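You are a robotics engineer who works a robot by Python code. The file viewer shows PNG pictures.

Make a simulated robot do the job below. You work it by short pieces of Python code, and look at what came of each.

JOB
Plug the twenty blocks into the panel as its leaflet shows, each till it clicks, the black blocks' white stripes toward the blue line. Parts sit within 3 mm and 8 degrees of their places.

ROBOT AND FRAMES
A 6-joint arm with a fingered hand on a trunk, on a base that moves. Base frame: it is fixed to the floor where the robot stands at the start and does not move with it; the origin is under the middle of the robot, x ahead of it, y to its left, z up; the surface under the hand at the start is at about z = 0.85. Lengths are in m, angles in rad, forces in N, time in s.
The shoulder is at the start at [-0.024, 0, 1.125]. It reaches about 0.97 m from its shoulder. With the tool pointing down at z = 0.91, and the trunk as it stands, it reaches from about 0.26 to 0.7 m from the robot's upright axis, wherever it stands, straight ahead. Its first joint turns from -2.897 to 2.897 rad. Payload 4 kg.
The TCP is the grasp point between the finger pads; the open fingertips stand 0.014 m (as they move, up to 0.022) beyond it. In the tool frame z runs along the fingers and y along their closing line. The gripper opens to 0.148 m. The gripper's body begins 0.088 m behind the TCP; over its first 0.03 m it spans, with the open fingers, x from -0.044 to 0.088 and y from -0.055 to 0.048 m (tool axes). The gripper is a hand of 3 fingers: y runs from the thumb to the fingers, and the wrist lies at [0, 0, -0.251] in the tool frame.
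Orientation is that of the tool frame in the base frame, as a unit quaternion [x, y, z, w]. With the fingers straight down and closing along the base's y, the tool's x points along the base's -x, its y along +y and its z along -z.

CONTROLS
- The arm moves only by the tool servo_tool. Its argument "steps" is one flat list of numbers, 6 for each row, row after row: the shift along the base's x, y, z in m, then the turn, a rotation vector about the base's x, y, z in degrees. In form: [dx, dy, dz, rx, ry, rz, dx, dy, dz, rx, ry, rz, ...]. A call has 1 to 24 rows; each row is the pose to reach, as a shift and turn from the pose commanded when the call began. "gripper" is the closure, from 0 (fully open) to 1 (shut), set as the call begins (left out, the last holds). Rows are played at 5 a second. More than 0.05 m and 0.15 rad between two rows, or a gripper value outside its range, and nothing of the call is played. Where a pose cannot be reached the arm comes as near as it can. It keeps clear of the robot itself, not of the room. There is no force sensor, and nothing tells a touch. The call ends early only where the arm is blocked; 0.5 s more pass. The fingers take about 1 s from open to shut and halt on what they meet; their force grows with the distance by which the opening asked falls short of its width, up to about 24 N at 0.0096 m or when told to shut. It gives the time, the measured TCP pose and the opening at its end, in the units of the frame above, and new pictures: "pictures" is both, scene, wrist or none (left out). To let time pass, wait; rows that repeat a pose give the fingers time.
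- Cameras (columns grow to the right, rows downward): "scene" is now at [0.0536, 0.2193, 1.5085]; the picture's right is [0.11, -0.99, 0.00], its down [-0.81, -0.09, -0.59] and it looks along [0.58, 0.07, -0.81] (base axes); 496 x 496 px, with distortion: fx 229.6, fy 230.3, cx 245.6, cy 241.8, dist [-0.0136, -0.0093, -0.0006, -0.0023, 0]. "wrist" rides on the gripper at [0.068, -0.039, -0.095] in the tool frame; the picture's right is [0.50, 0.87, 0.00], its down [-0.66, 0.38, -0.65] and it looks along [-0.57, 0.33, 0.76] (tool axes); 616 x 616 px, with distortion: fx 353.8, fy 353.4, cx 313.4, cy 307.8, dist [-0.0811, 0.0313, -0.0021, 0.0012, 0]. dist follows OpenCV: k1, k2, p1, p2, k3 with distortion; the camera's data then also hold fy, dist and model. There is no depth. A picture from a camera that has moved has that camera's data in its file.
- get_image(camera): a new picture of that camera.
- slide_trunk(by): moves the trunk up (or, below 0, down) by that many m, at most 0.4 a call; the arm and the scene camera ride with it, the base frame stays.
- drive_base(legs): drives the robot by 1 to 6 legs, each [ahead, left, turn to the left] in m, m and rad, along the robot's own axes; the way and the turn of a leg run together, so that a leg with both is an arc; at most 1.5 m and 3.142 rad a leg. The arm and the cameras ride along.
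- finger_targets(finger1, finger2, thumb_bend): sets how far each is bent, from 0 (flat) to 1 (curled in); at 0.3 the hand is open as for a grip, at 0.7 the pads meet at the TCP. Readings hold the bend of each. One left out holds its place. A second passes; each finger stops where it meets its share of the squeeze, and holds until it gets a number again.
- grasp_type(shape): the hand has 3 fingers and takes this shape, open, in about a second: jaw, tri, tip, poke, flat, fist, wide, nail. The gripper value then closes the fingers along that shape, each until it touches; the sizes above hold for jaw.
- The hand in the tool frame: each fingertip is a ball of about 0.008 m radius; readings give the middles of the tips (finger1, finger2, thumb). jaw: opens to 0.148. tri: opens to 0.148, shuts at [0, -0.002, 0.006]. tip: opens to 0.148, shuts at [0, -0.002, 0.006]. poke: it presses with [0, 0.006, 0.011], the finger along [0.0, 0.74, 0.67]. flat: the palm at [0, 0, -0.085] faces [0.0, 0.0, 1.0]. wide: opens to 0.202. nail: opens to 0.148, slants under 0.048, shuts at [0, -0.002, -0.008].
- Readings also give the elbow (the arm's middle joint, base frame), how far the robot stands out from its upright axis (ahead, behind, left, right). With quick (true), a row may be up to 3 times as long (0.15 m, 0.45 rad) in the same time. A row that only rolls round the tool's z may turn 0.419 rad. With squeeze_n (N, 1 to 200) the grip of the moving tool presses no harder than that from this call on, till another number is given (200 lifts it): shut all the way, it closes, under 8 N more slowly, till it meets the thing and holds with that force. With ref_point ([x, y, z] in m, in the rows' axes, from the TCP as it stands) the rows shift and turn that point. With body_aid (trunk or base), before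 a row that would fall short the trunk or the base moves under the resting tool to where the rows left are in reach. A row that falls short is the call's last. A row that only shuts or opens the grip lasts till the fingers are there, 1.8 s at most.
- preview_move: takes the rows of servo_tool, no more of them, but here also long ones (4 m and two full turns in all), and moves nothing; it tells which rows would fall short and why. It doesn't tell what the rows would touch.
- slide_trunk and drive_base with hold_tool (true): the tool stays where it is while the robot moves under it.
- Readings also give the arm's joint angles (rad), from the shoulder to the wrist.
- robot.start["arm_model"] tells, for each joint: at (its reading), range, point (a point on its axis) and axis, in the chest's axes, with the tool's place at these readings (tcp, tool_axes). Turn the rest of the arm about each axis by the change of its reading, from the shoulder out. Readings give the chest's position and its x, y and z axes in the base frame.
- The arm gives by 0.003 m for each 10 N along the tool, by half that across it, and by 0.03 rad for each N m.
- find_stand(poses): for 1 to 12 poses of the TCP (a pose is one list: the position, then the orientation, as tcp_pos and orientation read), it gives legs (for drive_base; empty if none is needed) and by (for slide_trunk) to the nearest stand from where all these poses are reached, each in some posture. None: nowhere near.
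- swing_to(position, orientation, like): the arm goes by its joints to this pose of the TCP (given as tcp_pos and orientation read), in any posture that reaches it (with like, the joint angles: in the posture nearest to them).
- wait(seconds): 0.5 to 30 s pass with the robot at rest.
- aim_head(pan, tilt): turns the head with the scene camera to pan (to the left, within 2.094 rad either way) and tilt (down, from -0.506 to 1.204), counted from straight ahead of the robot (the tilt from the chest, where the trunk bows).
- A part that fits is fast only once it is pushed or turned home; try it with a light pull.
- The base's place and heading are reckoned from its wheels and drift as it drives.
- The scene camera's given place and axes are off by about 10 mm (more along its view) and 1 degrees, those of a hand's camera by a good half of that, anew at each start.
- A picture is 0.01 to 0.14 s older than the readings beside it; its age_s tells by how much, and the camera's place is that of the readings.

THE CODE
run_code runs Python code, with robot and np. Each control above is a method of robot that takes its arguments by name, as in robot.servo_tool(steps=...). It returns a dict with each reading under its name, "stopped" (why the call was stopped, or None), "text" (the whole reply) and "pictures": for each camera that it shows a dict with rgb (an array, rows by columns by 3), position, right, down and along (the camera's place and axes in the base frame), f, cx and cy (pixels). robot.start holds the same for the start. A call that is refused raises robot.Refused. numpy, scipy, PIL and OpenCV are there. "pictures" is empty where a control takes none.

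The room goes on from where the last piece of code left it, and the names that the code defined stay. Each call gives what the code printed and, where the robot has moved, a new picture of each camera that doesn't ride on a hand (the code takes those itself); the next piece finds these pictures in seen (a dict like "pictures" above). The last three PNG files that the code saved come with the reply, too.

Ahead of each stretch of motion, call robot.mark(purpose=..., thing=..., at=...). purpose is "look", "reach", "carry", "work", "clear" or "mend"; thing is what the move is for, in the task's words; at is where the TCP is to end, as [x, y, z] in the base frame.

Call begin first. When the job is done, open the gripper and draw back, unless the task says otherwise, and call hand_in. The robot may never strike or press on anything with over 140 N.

Request:
begin()

```text
The code runs in /workdir/runs/start0.
time_s: 0.0
tcp_pos: [0.4083, 0.156, 1.0909]
orientation: [0.0, 1.0, -0.001, 0.0]
width: 0.1477
shape: jaw
bend: [0.3, 0.3, 0.3]
fingertips: [[0.0711, 0.0413, 0.0061], [-0.071, 0.0407, 0.0047], [-0.0003, -0.0815, 0.0059]]
joint angles: [-0.374, 0.152, 0.0, 1.798, -0.056, 1.068, -1.173]
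elbow: [0.1131, 0.0338, 1.4761]
trunk travel left (down, up): [-0.275, 0.042]
robot x, y, heading: [0.001, -0.0009, 0.001]
stands out: [0.49, 0.278, 0.335, 0.26]
chest position: [-0.0525, -0.0003, 1.129]
chest axes: [[0.9912, 0.0, -0.1322], [0.0, 1.0, 0.0], [0.1322, 0.0, 0.9912]]
head pan, tilt: [0.115, 0.944]
at 0 s; pictures: scene
```

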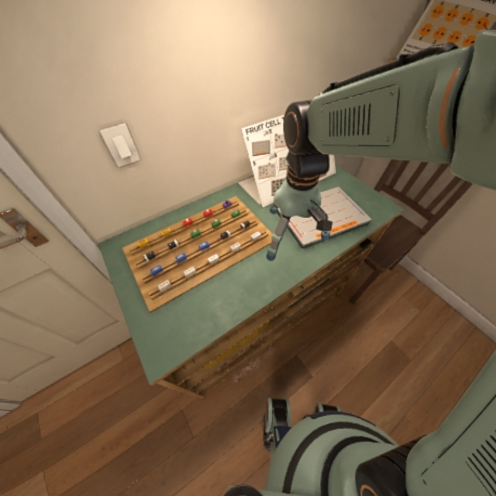

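```python
from PIL import Image
import cv2, json
print(robot.start.keys())
for k,v in robot.start.items():
    if k not in('pictures',): print(k, v)
s=robot.get_image(camera='scene'); w=robot.get_image(camera='wrist')
print(s.keys())
def pic(r,c):
    return r['pictures'][c] if 'pictures' in r else r
sp=pic(s,'scene'); wp=pic(w,'wrist')
print({k:v for k,v in sp.items() if k!='rgb'}); print({k:v for k,v in wp.items() if k!='rgb'})
Image.fromarray(sp['rgb']).resize((1488,1488),Image.LANCZOS).save('s.png')
Image.fromarray(wp['rgb']).resize((1232,1232),Image.LANCZOS).save('w.png')
```

```text
dict_keys(['stopped', 'text', 'time_s', 'tcp_pos', 'orientation', 'width', 'shape', 'bend', 'fingertips', 'joint angles', 'elbow', 'trunk travel left (down, up)', 'robot x, y, heading', 'stands out', 'chest position', 'chest axes', 'head pan, tilt', 'pictures', 'arm_model'])
stopped None
text time_s: 0.0
tcp_pos: [0.4083, 0.156, 1.0909]
orientation: [0.0, 1.0, -0.001, 0.0]
width: 0.1477
shape: jaw
bend: [0.3, 0.3, 0.3]
fingertips: [[0.0711, 0.0413, 0.0061], [-0.071, 0.0407, 0.0047], [-0.0003, -0.0815, 0.0059]]
joint angles: [-0.374, 0.152, 0.0, 1.798, -0.056, 1.068, -1.173]
elbow: [0.1131, 0.0338, 1.4761]
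trunk travel left (down, up): [-0.275, 0.042]
robot x, y, heading: [0.001, -0.0009, 0.001]
stands out: [0.49, 0.278, 0.335, 0.26]
chest position: [-0.0525, -0.0003, 1.129]
chest axes: [[0.9912, 0.0, -0.1322], [0.0, 1.0, 0.0], [0.1322, 0.0, 0.9912]]
head pan, tilt: [0.115, 0.944]
time_s 0.0
tcp_pos [0.4083, 0.156, 1.0909]
orientation [0.0, 1.0, -0.001, 0.0]
width 0.1477
shape jaw
bend [0.3, 0.3, 0.3]
fingertips [[0.0711, 0.0413, 0.0061], [-0.071, 0.0407, 0.0047], [-0.0003, -0.0815, 0.0059]]
joint angles [-0.374, 0.152, 0.0, 1.798, -0.056, 1.068, -1.173]
elbow [0.1131, 0.0338, 1.4761]
trunk travel left (down, up) [-0.275, 0.042]
robot x, y, heading [0.001, -0.0009, 0.001]
stands out [0.49, 0.278, 0.335, 0.26]
chest position [-0.0525, -0.0003, 1.129]
chest axes [[0.9912, 0.0, -0.1322], [0.0, 1.0, 0.0], [0.1322, 0.0, 0.9912]]
head pan, tilt [0.115, 0.944]
arm_model {'at': [-0.37402, 0.15184, 0.0, 1.79769, -0.05533, 1.06867, -1.17321], 'range': [[-2.86234, 2.86234], [-1.46608, 2.05949], [0.0, 0.0], [0.03491, 2.56563], [-2.86234, 2.86234], [-2.00713, 2.00713], [-3.00197, 3.00197]], 'point': [[0.03, 0.0, -0.1675], [0.03, 0.0, 0.0], [0.0458, 0.0062, 0.111], [0.1177, 0.0344, 0.3643], [0.2265, 0.0771, 0.3588], [0.4297, 0.1569, 0.2718], [0.439, 0.1569, 0.2025]], 'axis': [[0.0, 0.0, -1.0], [-0.3653, 0.9309, 0.0], [0.0, 0.0, 0.0], [-0.3653, 0.9309, 0.0], [0.8649, 0.3394, -0.3699], [-0.3838, 0.922, -0.0513], [0.1325, 0.0, -0.9912]], 'slides': [False, False, False, False, False, False, False], 'tcp': [0.4629, 0.1569, 0.0234], 'tool_axes': [[-0.9912, 0.0, -0.1325], [0.0, 1.0, 0.0], [0.1325, 0.0, -0.9912]]}
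dict_keys(['stopped', 'text', 'taken', 'pictures'])
{'position': array([0.0536, 0.2193, 1.5085]), 'right': array([ 0.1141, -0.9935,  0.    ]), 'down': array([-0.8052, -0.0925, -0.5858]), 'along': array([ 0.582 ,  0.0669, -0.8105]), 'f': 229.6, 'cx': 245.6, 'cy': 241.8, 'fy': 230.3, 'dist': array([-0.0136, -0.0093, -0.0006, -0.0023,  0.    ]), 'model': 'radial', 'age_s': 0.038}
{'position': array([0.339 , 0.1174, 1.1843]), 'right': array([-4.987e-01,  8.667e-01,  7.000e-04]), 'down': array([0.655 , 0.3763, 0.6552]), 'along': array([ 0.5677,  0.3273, -0.7554]), 'f': 353.8, 'cx': 313.4, 'cy': 307.8, 'fy': 353.4, 'dist': array([-0.0811,  0.0313, -0.0021,  0.0012,  0.    ]), 'model': 'radial', 'age_s': 0.043}
at 0 s; pictures: s.png, w.png
```

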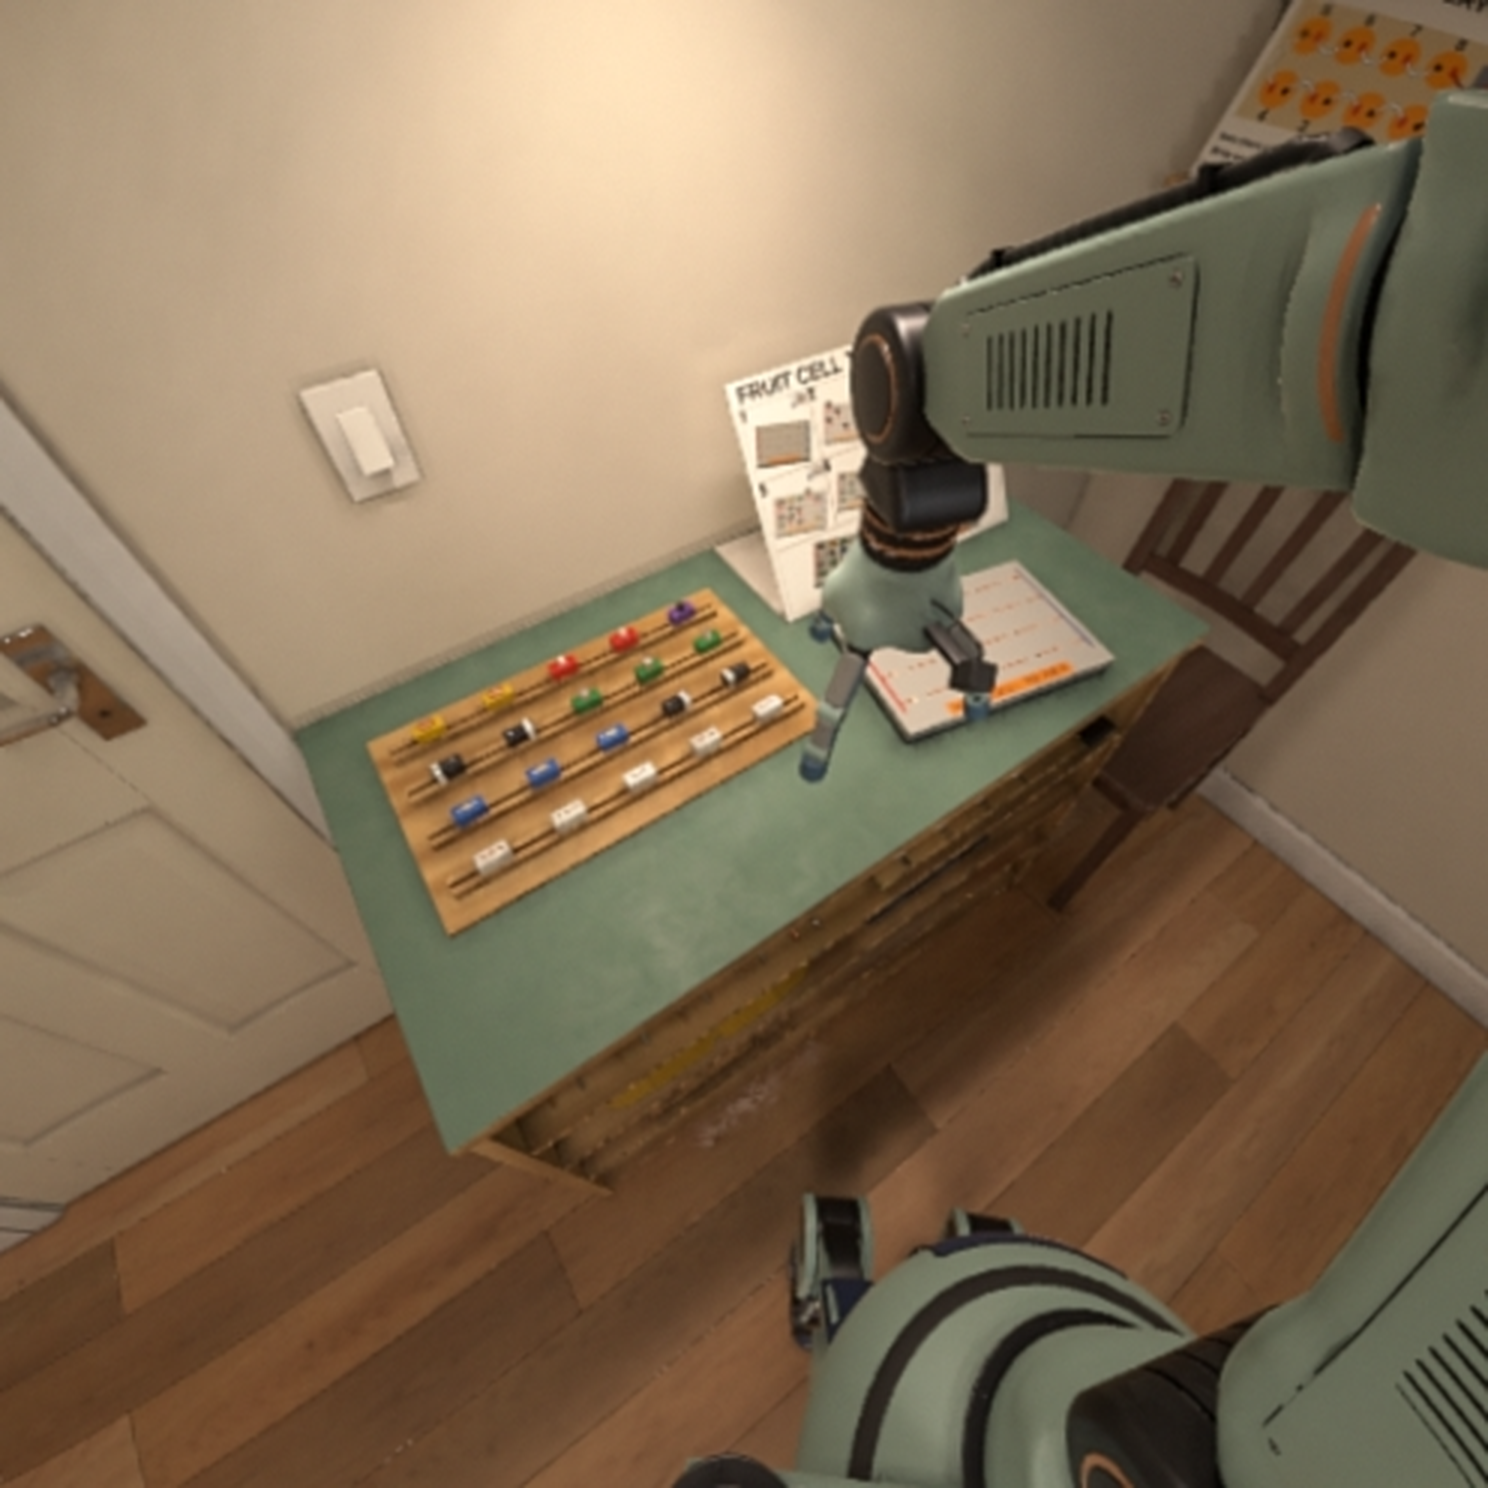

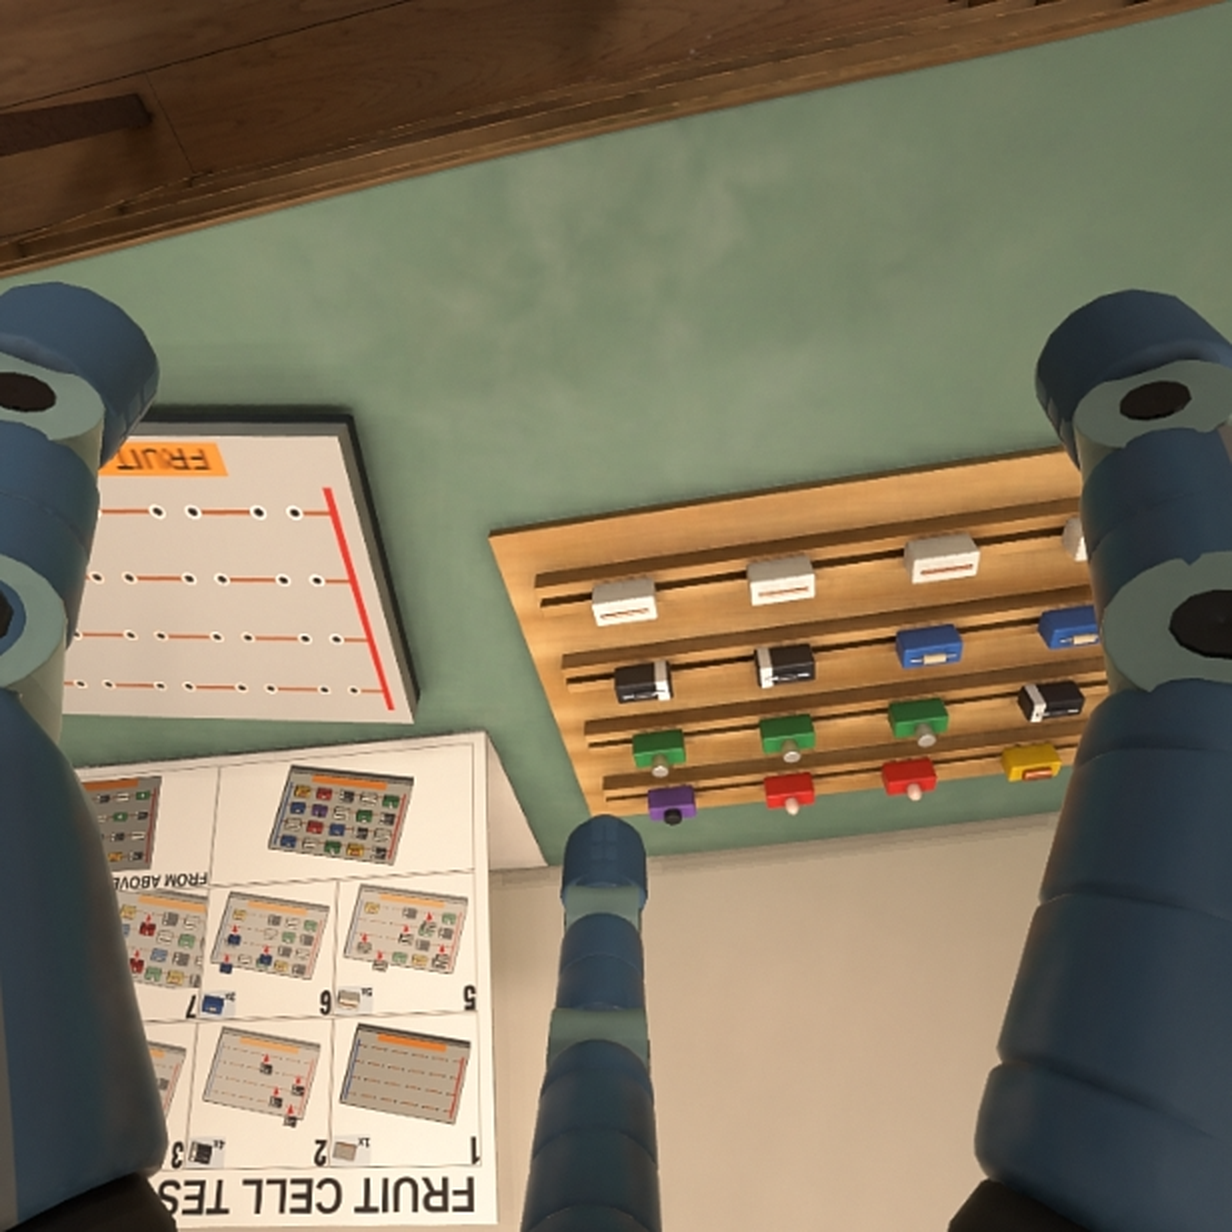

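```python
from scipy.spatial.transform import Rotation as Rot
from scipy.optimize import least_squares
import pickle, os
def K_of(p): return np.array([[p['f'],0,p['cx']],[0,p['fy'],p['cy']],[0,0,1.]])
def Rc_of(p):
    M=np.array([p['right'],p['down'],p['along']],float).T
    U,_,Vt=np.linalg.svd(M); return U@Vt
def proj(p,P):
    P=np.atleast_2d(np.array(P,float)); q=(P-np.array(p['position']))@Rc_of(p)
    x=q[:,0]/q[:,2]; y=q[:,1]/q[:,2]; k1,k2,p1,p2,k3=p['dist']; r2=x*x+y*y
    d=1+k1*r2+k2*r2**2+k3*r2**3
    xd=x*d+2*p1*x*y+p2*(r2+2*x*x); yd=y*d+p1*(r2+2*y*y)+2*p2*x*y
    uv=np.c_[p['f']*xd+p['cx'],p['fy']*yd+p['cy']]
    uv[(q[:,2]<=0)|(r2>3.5)]=-1e4
    return uv
def rays(p,uv):
    uv=np.atleast_2d(np.array(uv,float))
    n=cv2.undistortPointsIter(uv.reshape(-1,1,2),K_of(p),np.array(p['dist'],float),None,None,(cv2.TERM_CRITERIA_COUNT|cv2.TERM_CRITERIA_EPS,50,1e-10)).reshape(-1,2)
    d=np.c_[n,np.ones(len(n))]@Rc_of(p).T
    return d/np.linalg.norm(d,axis=1)[:,None]
def back(p,uv,z):
    d=rays(p,uv); o=np.array(p['position']); t=(z-o[2])/d[:,2]; return o+d*t[:,None]
def warp(p,O,U,V,nu,nv,interp=cv2.INTER_CUBIC):
    # picture of the plane O + i*U (cols) + j*V (rows)
    i,j=np.meshgrid(np.arange(nu),np.arange(nv))
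    P=np.array(O)+i.reshape(-1,1)*np.array(U)+j.reshape(-1,1)*np.array(V)
    uv=proj(p,P).astype(np.float32).reshape(nv,nu,2)
    return cv2.remap(p['rgb'],uv[...,0],uv[...,1],interp)
def top(p,x0,x1,y0,y1,z,res=0.001):
    return warp(p,[x1,y1,z],[0,-res,0],[-res,0,0],int((y1-y0)/res),int((x1-x0)/res))
def save(a,n): Image.fromarray(a).save(n)
def crop(p,u0,v0,u1,v1,k,n=None,flip=False):
    im=Image.fromarray(p['rgb'][v0:v1,u0:u1]).resize(((u1-u0)*k,(v1-v0)*k),Image.BICUBIC)
    if flip: im=im.rotate(180)
    if n: im.save(n)
    return np.array(im)
S0,W0=sp,wp
save(top(S0,0.1,1.0,-0.5,0.8,0.85),'a.png')
save(top(W0,0.1,1.0,-0.5,0.8,0.85),'b.png')
crop(W0,20,355,260,616,5,'c.png',True);
print(back(S0,np.array([[298,735],[450,1152],[1210,632],[1010,497],[368,745],[448,935],[708,588],[1018,562],[1112,657],[912,738]])/3-0.33,0.85))
```

```text
[[ 0.45503049  0.78426153  0.85      ]
 [ 0.07207797  0.45864351  0.85      ]
 [ 0.75071188 -0.33215795  0.85      ]
 [ 1.01322482 -0.09957214  0.85      ]
 [ 0.45103441  0.69602946  0.85      ]
 [ 0.24688141  0.52415496  0.85      ]
 [ 0.75503795  0.34116093  0.85      ]
 [ 0.86010668 -0.09281247  0.85      ]
 [ 0.6897857  -0.19117846  0.85      ]
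 [ 0.53306515  0.06948487  0.85      ]]
at 0 s; pictures: a.png, b.png, c.png
```

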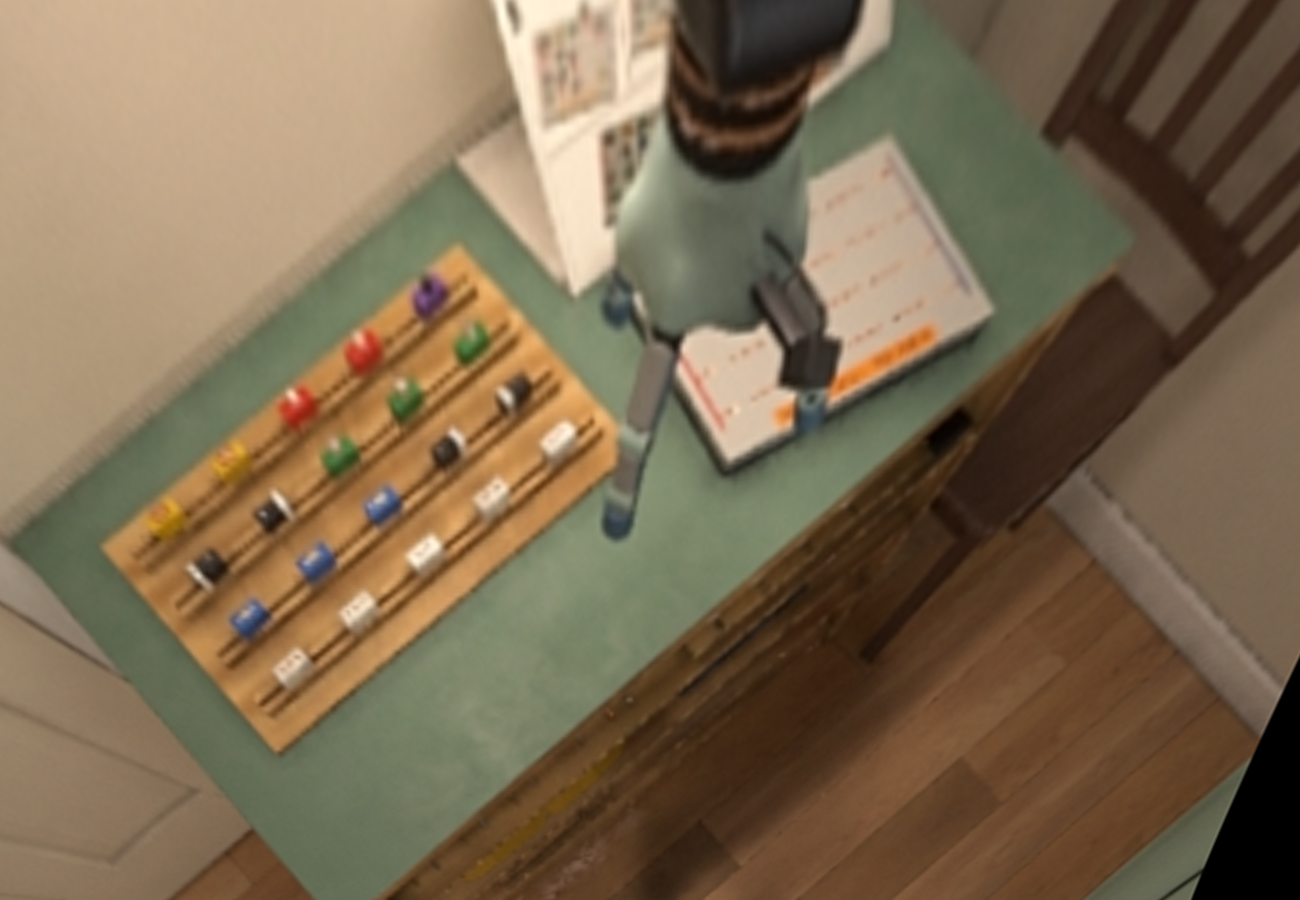

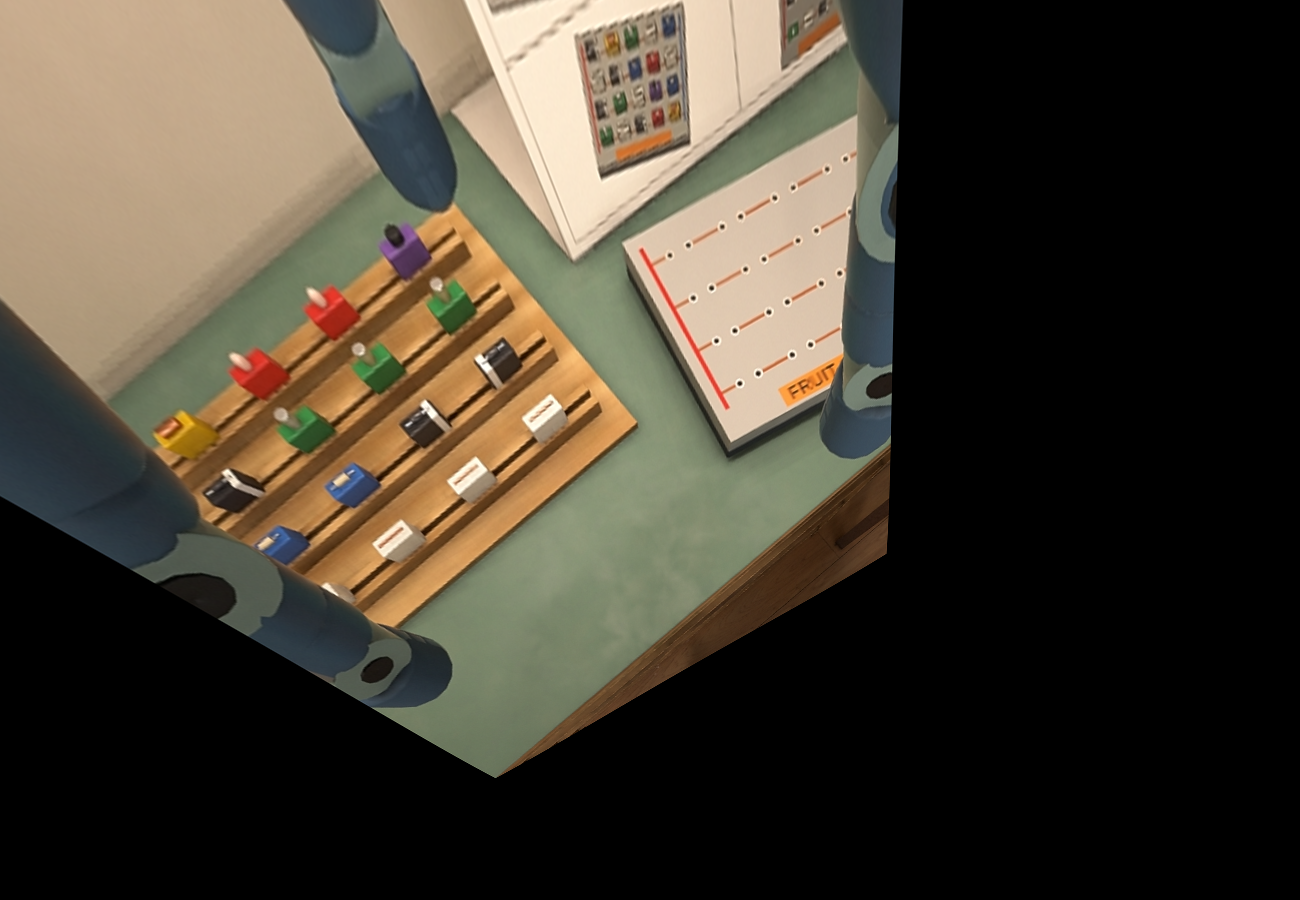

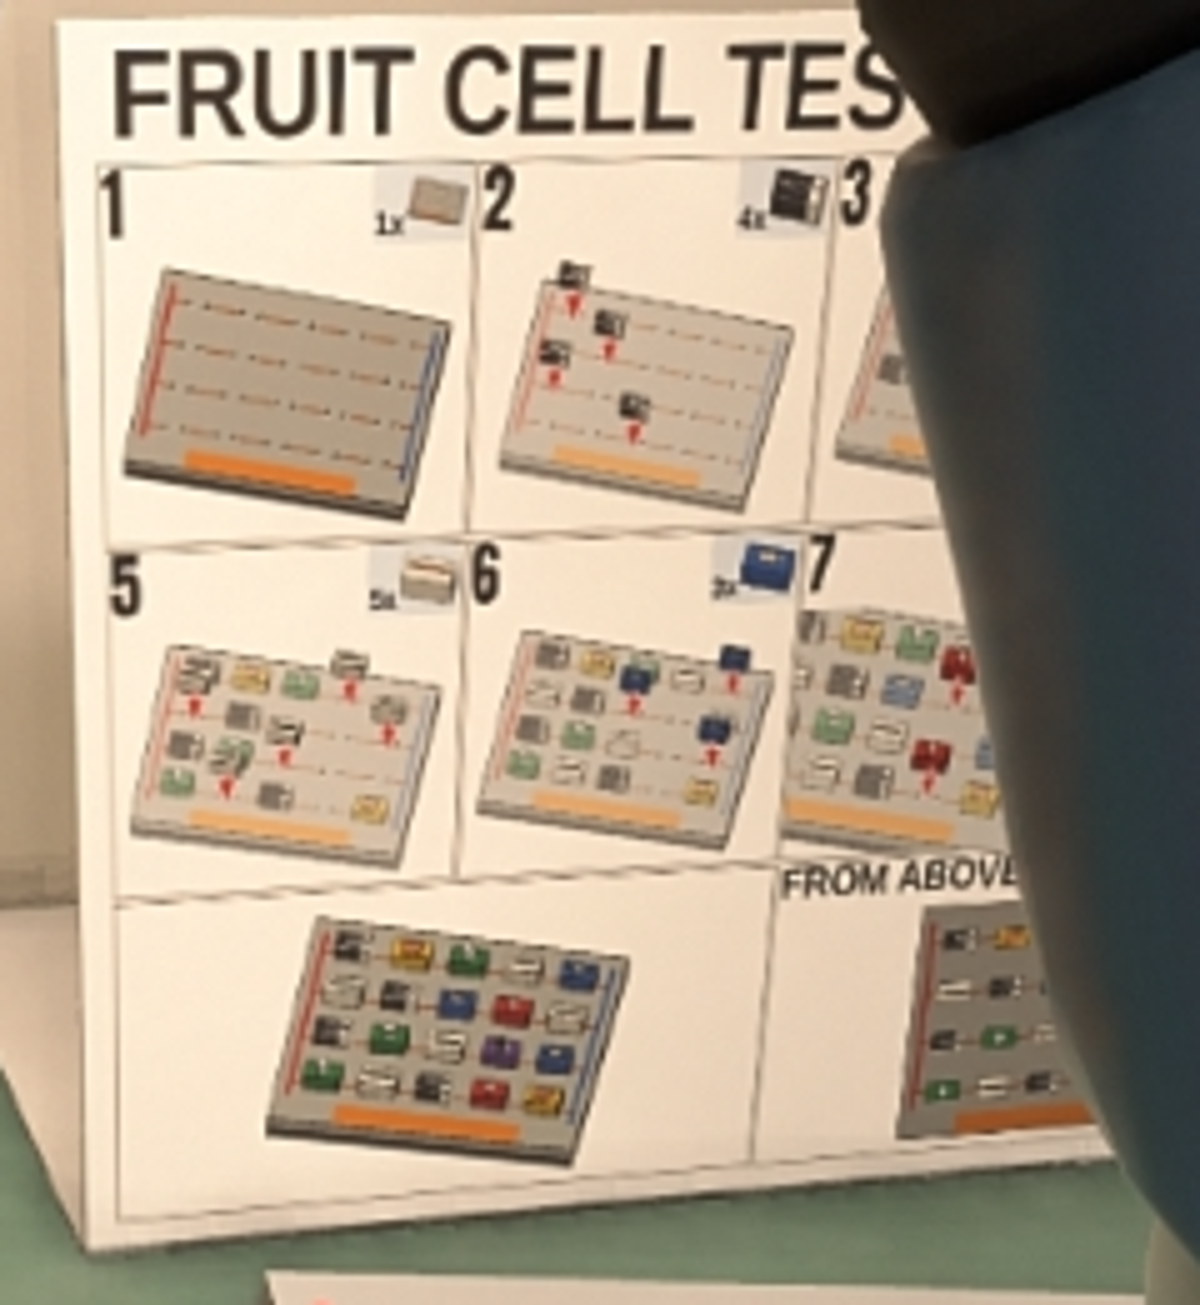

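```python
def Rtool(az):
    # fingers down, tool y at azimuth az (deg)
    a=np.radians(az); y=np.array([np.cos(a),np.sin(a),0]); z=np.array([0,0,-1.]); return np.c_[np.cross(y,z),y,z]
def qtool(az): return Rot.from_matrix(Rtool(az)).as_quat()
tr=[(0.335,0.51),(0.48,0.635),(0.705,0.372),(0.56,0.245)]
pn=[(0.625,0.05),(0.745,0.12),(0.84,-0.075),(0.715,-0.145)]
poses=[[x,y,0.88]+list(qtool(40)) for x,y in tr]+[[x,y,0.89]+list(qtool(28)) for x,y in pn]+[[x,y,0.95]+list(qtool(40)) for x,y in (tr[1],tr[2],pn[2])]
r=robot.find_stand(poses=[[float(v) for v in p] for p in poses]); print(r)
for z in (0.0,0.1,0.2,0.3):
    print(z,back(S0,np.array([[810,1197],[865,1197],[955,1212],[1010,1220],[1000,1233],[800,1340],[610,1192],[1060,908]])/3-0.33,z).round(3).tolist())
import inspect
print([m for m in dir(robot) if not m.startswith('_')])
crop(S0,130,180,440,496,4,'a.png');
```

```text
{'stopped': None, 'text': 'legs: None\nby: None', 'legs': None, 'by': None, 'pictures': {}}
0.0 [[0.103, 0.091, 0.0], [0.114, -0.009, 0.0], [0.108, -0.172, 0.0], [0.106, -0.27, 0.0], [0.084, -0.25, 0.0], [-0.1, 0.095, 0.0], [0.07, 0.455, 0.0], [0.714, -0.447, 0.0]]
0.1 [[0.1, 0.1, 0.1], [0.11, 0.006, 0.1], [0.104, -0.146, 0.1], [0.102, -0.238, 0.1], [0.082, -0.219, 0.1], [-0.09, 0.103, 0.1], [0.069, 0.439, 0.1], [0.67, -0.403, 0.1]]
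0.2 [[0.097, 0.108, 0.2], [0.106, 0.021, 0.2], [0.101, -0.12, 0.2], [0.099, -0.205, 0.2], [0.08, -0.188, 0.2], [-0.08, 0.112, 0.2], [0.068, 0.424, 0.2], [0.626, -0.359, 0.2]]
0.3 [[0.093, 0.117, 0.3], [0.102, 0.037, 0.3], [0.097, -0.094, 0.3], [0.095, -0.173, 0.3], [0.078, -0.157, 0.3], [-0.07, 0.12, 0.3], [0.067, 0.408, 0.3], [0.582, -0.314, 0.3]]
['Refused', 'start']
at 0 s; pictures: scene, a.png
```

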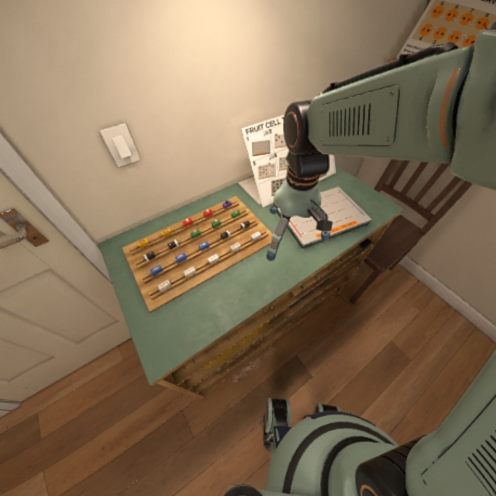

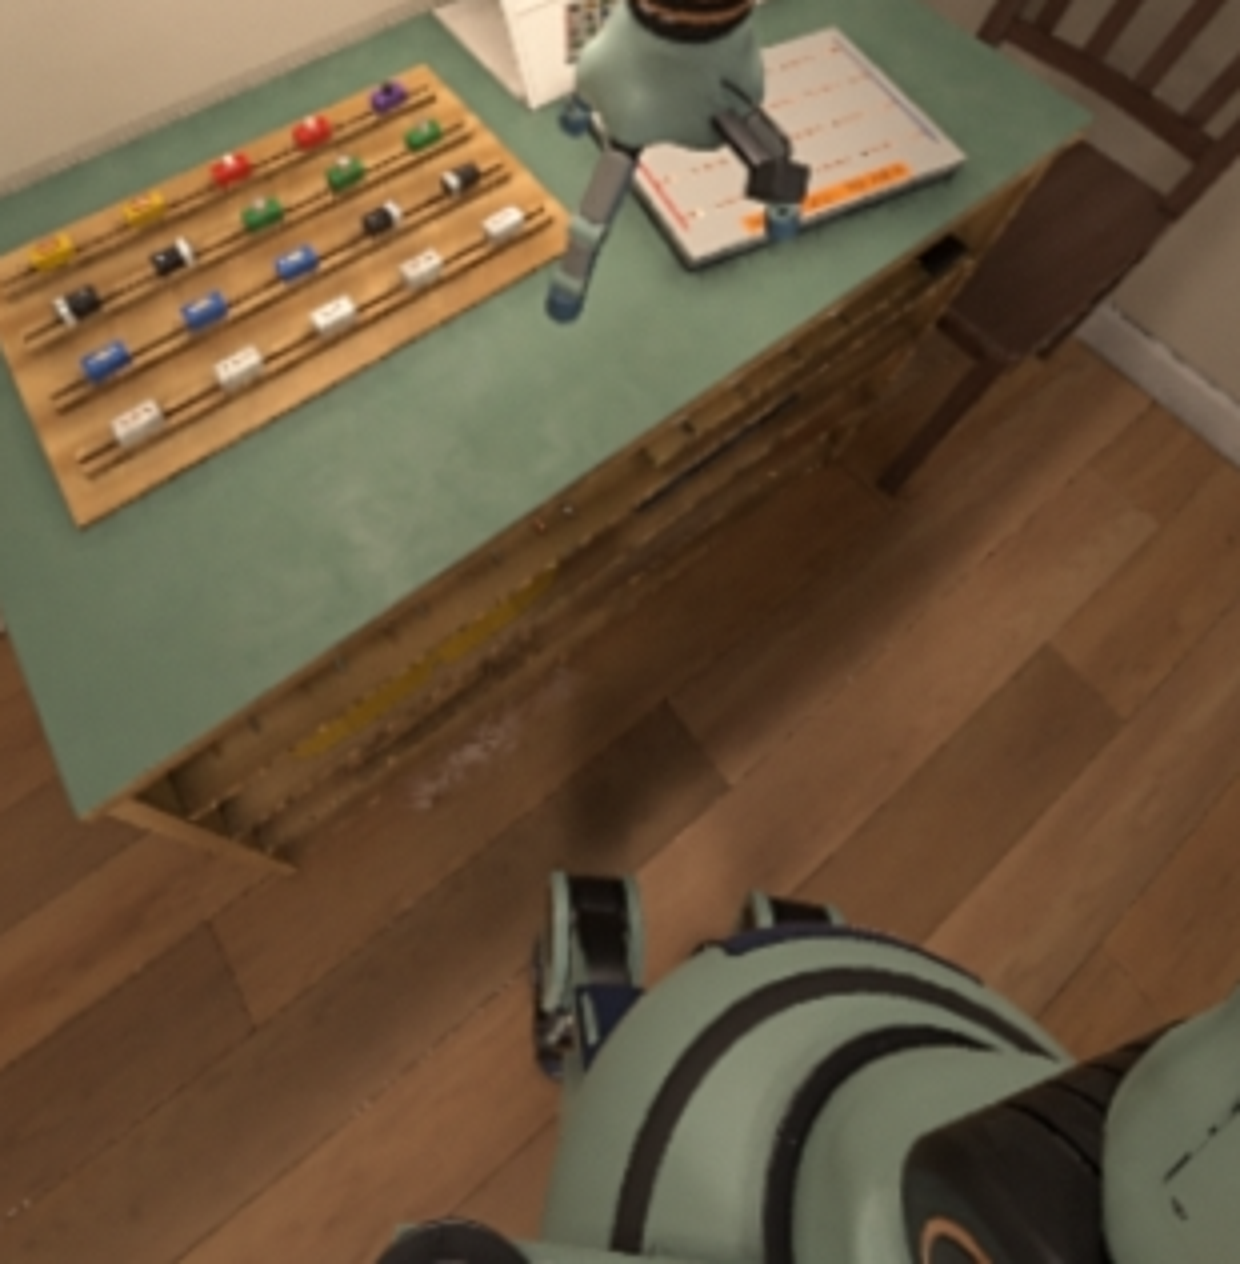

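```python
def fs(ps):
    r=robot.find_stand(poses=[[float(v) for v in p] for p in ps]); return r['legs'],r['by']
print('tray',fs(poses[:4])); print('panel',fs(poses[4:8])); print('8',fs(poses[:8]))
for i in range(8): print(i,fs([poses[i]]))
print(fs([poses[1],poses[6]]),fs([poses[1],poses[5]]),fs([poses[0],poses[6]]),fs([poses[2],poses[6],poses[0]]))
p=np.array(robot.start['tcp_pos'])
for tgt in [(0.70,0.372,0.88),(0.6,0.372,0.88),(0.48,0.635,0.88),(0.84,-0.075,0.89)]:
    print(tgt,robot.preview_move(steps=[float(v) for v in list(np.array(tgt)-p)+[0,0,-50]])['text'])
```

```text
tray (None, None)
panel ([[0.3, -0.225, 0.0]], 0.0)
8 (None, None)
0 ([[0.0, 0.075, 0.0]], 0.0)
1 ([[0.0, 0.825, 0.0]], 0.0)
2 (None, None)
3 ([[0.075, 0.0, 0.0]], 0.0)
4 ([[0.075, 0.0, 0.0]], 0.0)
5 ([[0.3, -0.225, 0.0]], 0.0)
6 ([[0.3, -0.225, 0.0]], 0.0)
7 ([[0.225, -0.15, 0.0]], 0.0)
(None, None) (None, None) ([[0.225, -0.15, 0.0]], 0.0) (None, None)
(0.7, 0.372, 0.88) would fall short: row 1 (row 1: the arm is stretched; short by 0.108 m and 0.227 rad; no clear posture reaches the last pose from here; it does with the base 0.2 m ahead and 0.0 to the left; with body_aid the robot looks for a place from which the rows are in reach)
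fingertips at the last pose, as now bent (base frame): [[0.685, 0.454, 0.874], [0.777, 0.345, 0.874], [0.637, 0.32, 0.874]]
(0.6, 0.372, 0.88) would fall short: row 1 (row 1: the arm is stretched; short by 0.004 m and 0.0 rad; no clear posture reaches the last pose from here; it does with the base 0.1 m ahead and 0.0 to the left; it does with the tool turned by [0.175, -0.192, 0.0] rad about the base axes; with body_aid the robot looks for a place from which the rows are in reach)
fingertips at the last pose, as now bent (base frame): [[0.585, 0.454, 0.874], [0.677, 0.345, 0.874], [0.537, 0.32, 0.874]]
(0.48, 0.635, 0.88) would fall short: row 1 (row 1: the arm is stretched; short by 0.115 m and 0.192 rad; no clear posture reaches the last pose from here; it does with the base 0.141 m ahead and 0.141 to the left; with body_aid the robot looks for a place from which the rows are in reach)
fingertips at the last pose, as now bent (base frame): [[0.465, 0.717, 0.874], [0.557, 0.608, 0.874], [0.417, 0.583, 0.874]]
(0.84, -0.075, 0.89) would fall short: row 1 (row 1: the arm is stretched; short by 0.176 m and 0.297 rad; no clear posture reaches the last pose from here; it does with the base 0.2 m ahead and 0.0 to the left; with body_aid the robot looks for a place from which the rows are in reach)
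fingertips at the last pose, as now bent (base frame): [[0.825, 0.007, 0.884], [0.917, -0.102, 0.884], [0.777, -0.127, 0.884]]
at 0 s; pictures: scene
```

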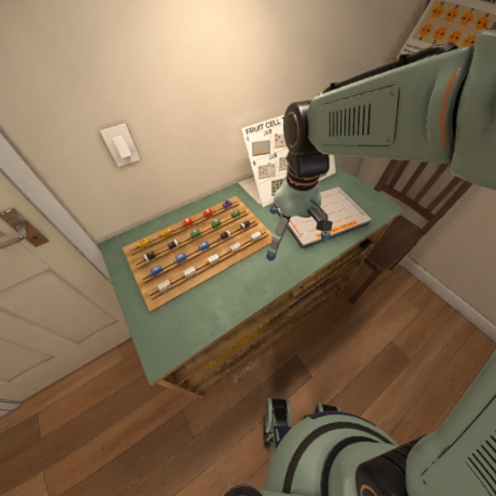

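```python
def tri(obs):
    A=np.zeros((3,3)); b=np.zeros(3)
    for p,uv in obs:
        d=rays(p,uv)[0]; M=np.eye(3)-np.outer(d,d); A+=M; b+=M@np.array(p['position'])
    X=np.linalg.solve(A,b); return X,[np.round(proj(p,X)[0]-uv,1).tolist() for p,uv in obs]
w2=lambda *a:(np.array(a,float)+0.5)/2-0.5
s3=lambda *a:(np.array(a,float)+0.5)/3-0.5
e=back(W0,[w2(10,275),w2(600,140),w2(1200,8)],0.85); print(e)
d=e[2]-e[0]; tA=np.degrees(np.arctan2(d[1],d[0]))-90; print('table normal',tA)
nn=np.array([np.cos(np.radians(tA)),np.sin(np.radians(tA)),0]); tt=np.array([-nn[1],nn[0],0])
NT=lambda P:np.c_[np.atleast_2d(P)@nn,np.atleast_2d(P)@tt].round(3)
print(NT(e))
print('blocks',NT(back(W0,[w2(672,808),w2(790,797),w2(910,783),w2(1033,769),w2(625,610),w2(783,589),w2(946,567)],0.885)))
print('holes',NT(back(W0,[w2(294,513),w2(258,513),w2(193,512),w2(157,512),w2(354,690),w2(324,689),w2(81,684)],0.865)))
print('scene blocks',NT(back(S0,[s3(682,612),s3(624,637),s3(563,665),s3(497,695),s3(428,728),s3(767,706),s3(706,739),s3(640,774),s3(492,854)],0.885)))
print('scene panel',NT(back(S0,[s3(1018,562),s3(1112,657),s3(912,733)],0.865)))
print('scene edge',NT(back(S0,[s3(450,1152),s3(1210,632)],0.85)),'leg',NT(back(S0,[s3(610,1192)],0.0)))
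print(tri([(W0,w2(490,535)),(S0,s3(822,718))]),tri([(W0,w2(484,732)),(S0,s3(791,620))]),tri([(W0,w2(625,610)),(S0,s3(767,704))]))
crop(W0,240,250,560,430,4,'a.png',True);
```

```text
[[ 0.55269977 -0.08593506  0.85      ]
 [ 0.37606998  0.12614867  0.85      ]
 [ 0.22895756  0.29723687  0.85      ]]
table normal 40.19448826565258
[[ 0.367 -0.422]
 [ 0.369 -0.146]
 [ 0.367  0.079]]
blocks [[ 0.781 -0.176]
 [ 0.784 -0.09 ]
 [ 0.784 -0.004]
 [ 0.785  0.084]
 [ 0.586 -0.176]
 [ 0.586 -0.088]
 [ 0.587 -0.001]]
holes [[ 0.503 -0.342]
 [ 0.499 -0.362]
 [ 0.492 -0.398]
 [ 0.488 -0.418]
 [ 0.639 -0.369]
 [ 0.635 -0.389]
 [ 0.602 -0.557]]
scene blocks [[ 0.745 -0.157]
 [ 0.748 -0.075]
 [ 0.748  0.007]
 [ 0.749  0.09 ]
 [ 0.747  0.172]
 [ 0.563 -0.16 ]
 [ 0.563 -0.078]
 [ 0.563  0.004]
 [ 0.563  0.171]]
scene panel [[ 0.588 -0.609]
 [ 0.398 -0.575]
 [ 0.451 -0.286]]
scene edge [[ 0.351  0.304]
 [ 0.359 -0.738]] leg [[0.347 0.302]]
(array([0.61782719, 0.17164553, 0.77540712]), [[1.6, -6.6], [-0.2, -2.3]]) (array([0.68848703, 0.21889727, 0.88167636]), [[5.5, -5.4], [1.3, -2.3]]) (array([0.55148669, 0.24214878, 0.88125253]), [[2.9, -8.2], [0.1, -2.8]])
at 0 s; pictures: a.png
```

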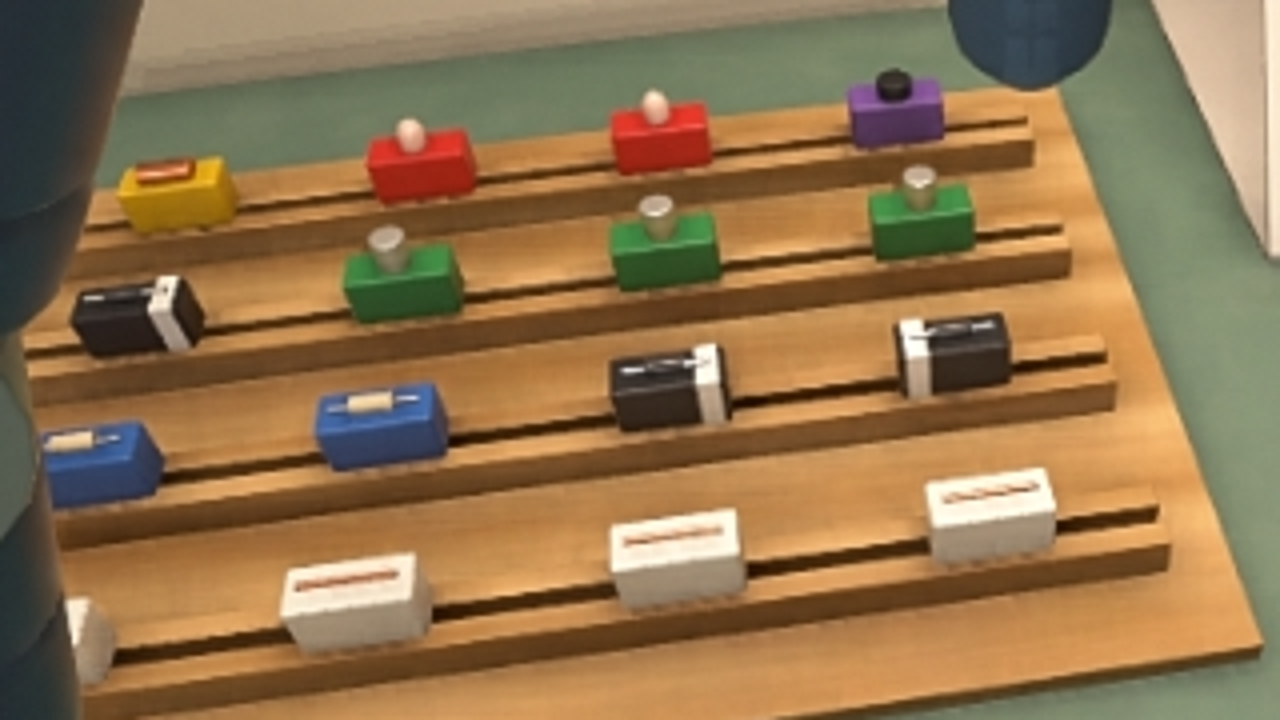

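```python
th=np.radians(40.0); d=0.172*nn[:2]-0.09*tt[:2]
V=np.array([[np.sin(th)/th,-(1-np.cos(th))/th],[(1-np.cos(th))/th,np.sin(th)/th]])
leg=np.linalg.solve(V,d); print(d,leg)
p0=np.array(robot.start['tcp_pos']); end=Rot.from_euler('z',th).apply(p0)+np.r_[d,0]
robot.mark(purpose='reach',thing='the blocks in the tray',at=[float(v) for v in end])
r=robot.drive_base(legs=[[float(leg[0]),float(leg[1]),float(th)]]); print(r['text'])
last=r
def W(): return robot.get_image(camera='wrist')['pictures']['wrist']
def S(): return robot.get_image(camera='scene')['pictures']['scene']
S1=S(); W1=W()
Image.fromarray(S1['rgb']).resize((1488,1488),Image.LANCZOS).save('s.png')
Image.fromarray(W1['rgb']).resize((1232,1232),Image.LANCZOS).rotate(180).save('w.png')
```

```text
[0.18946817 0.04225885] [ 0.19646068 -0.02560849]
time_s: 6.0
tcp_pos: [0.4267, 0.3438, 1.0912]
orientation: [-0.239, 0.971, 0.0, 0.0]
width: 0.1477
shape: jaw
bend: [0.3, 0.3, 0.3]
fingertips: [[0.0711, 0.0413, 0.0061], [-0.071, 0.0407, 0.0047], [-0.0003, -0.0815, 0.0059]]
joint angles: [-0.374, 0.152, 0.0, 1.798, -0.056, 1.068, -1.173]
elbow: [0.2201, 0.0983, 1.474]
trunk travel left (down, up): [-0.275, 0.042]
robot x, y, heading: [0.1376, 0.0186, 0.479]
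stands out: [0.491, 0.278, 0.335, 0.26]
chest position: [0.0899, -0.008, 1.1294]
chest axes: [[0.8784, 0.4593, -0.1322], [-0.4633, 0.8862, 0.0], [0.1172, 0.0613, 0.9912]]
head pan, tilt: [0.115, 0.944]
stopped in leg 1: the robot was blocked (the scanner: something stands in the base's way); the commanded pose is now the measured one
at 6 s; pictures: scene, s.png, w.png
```

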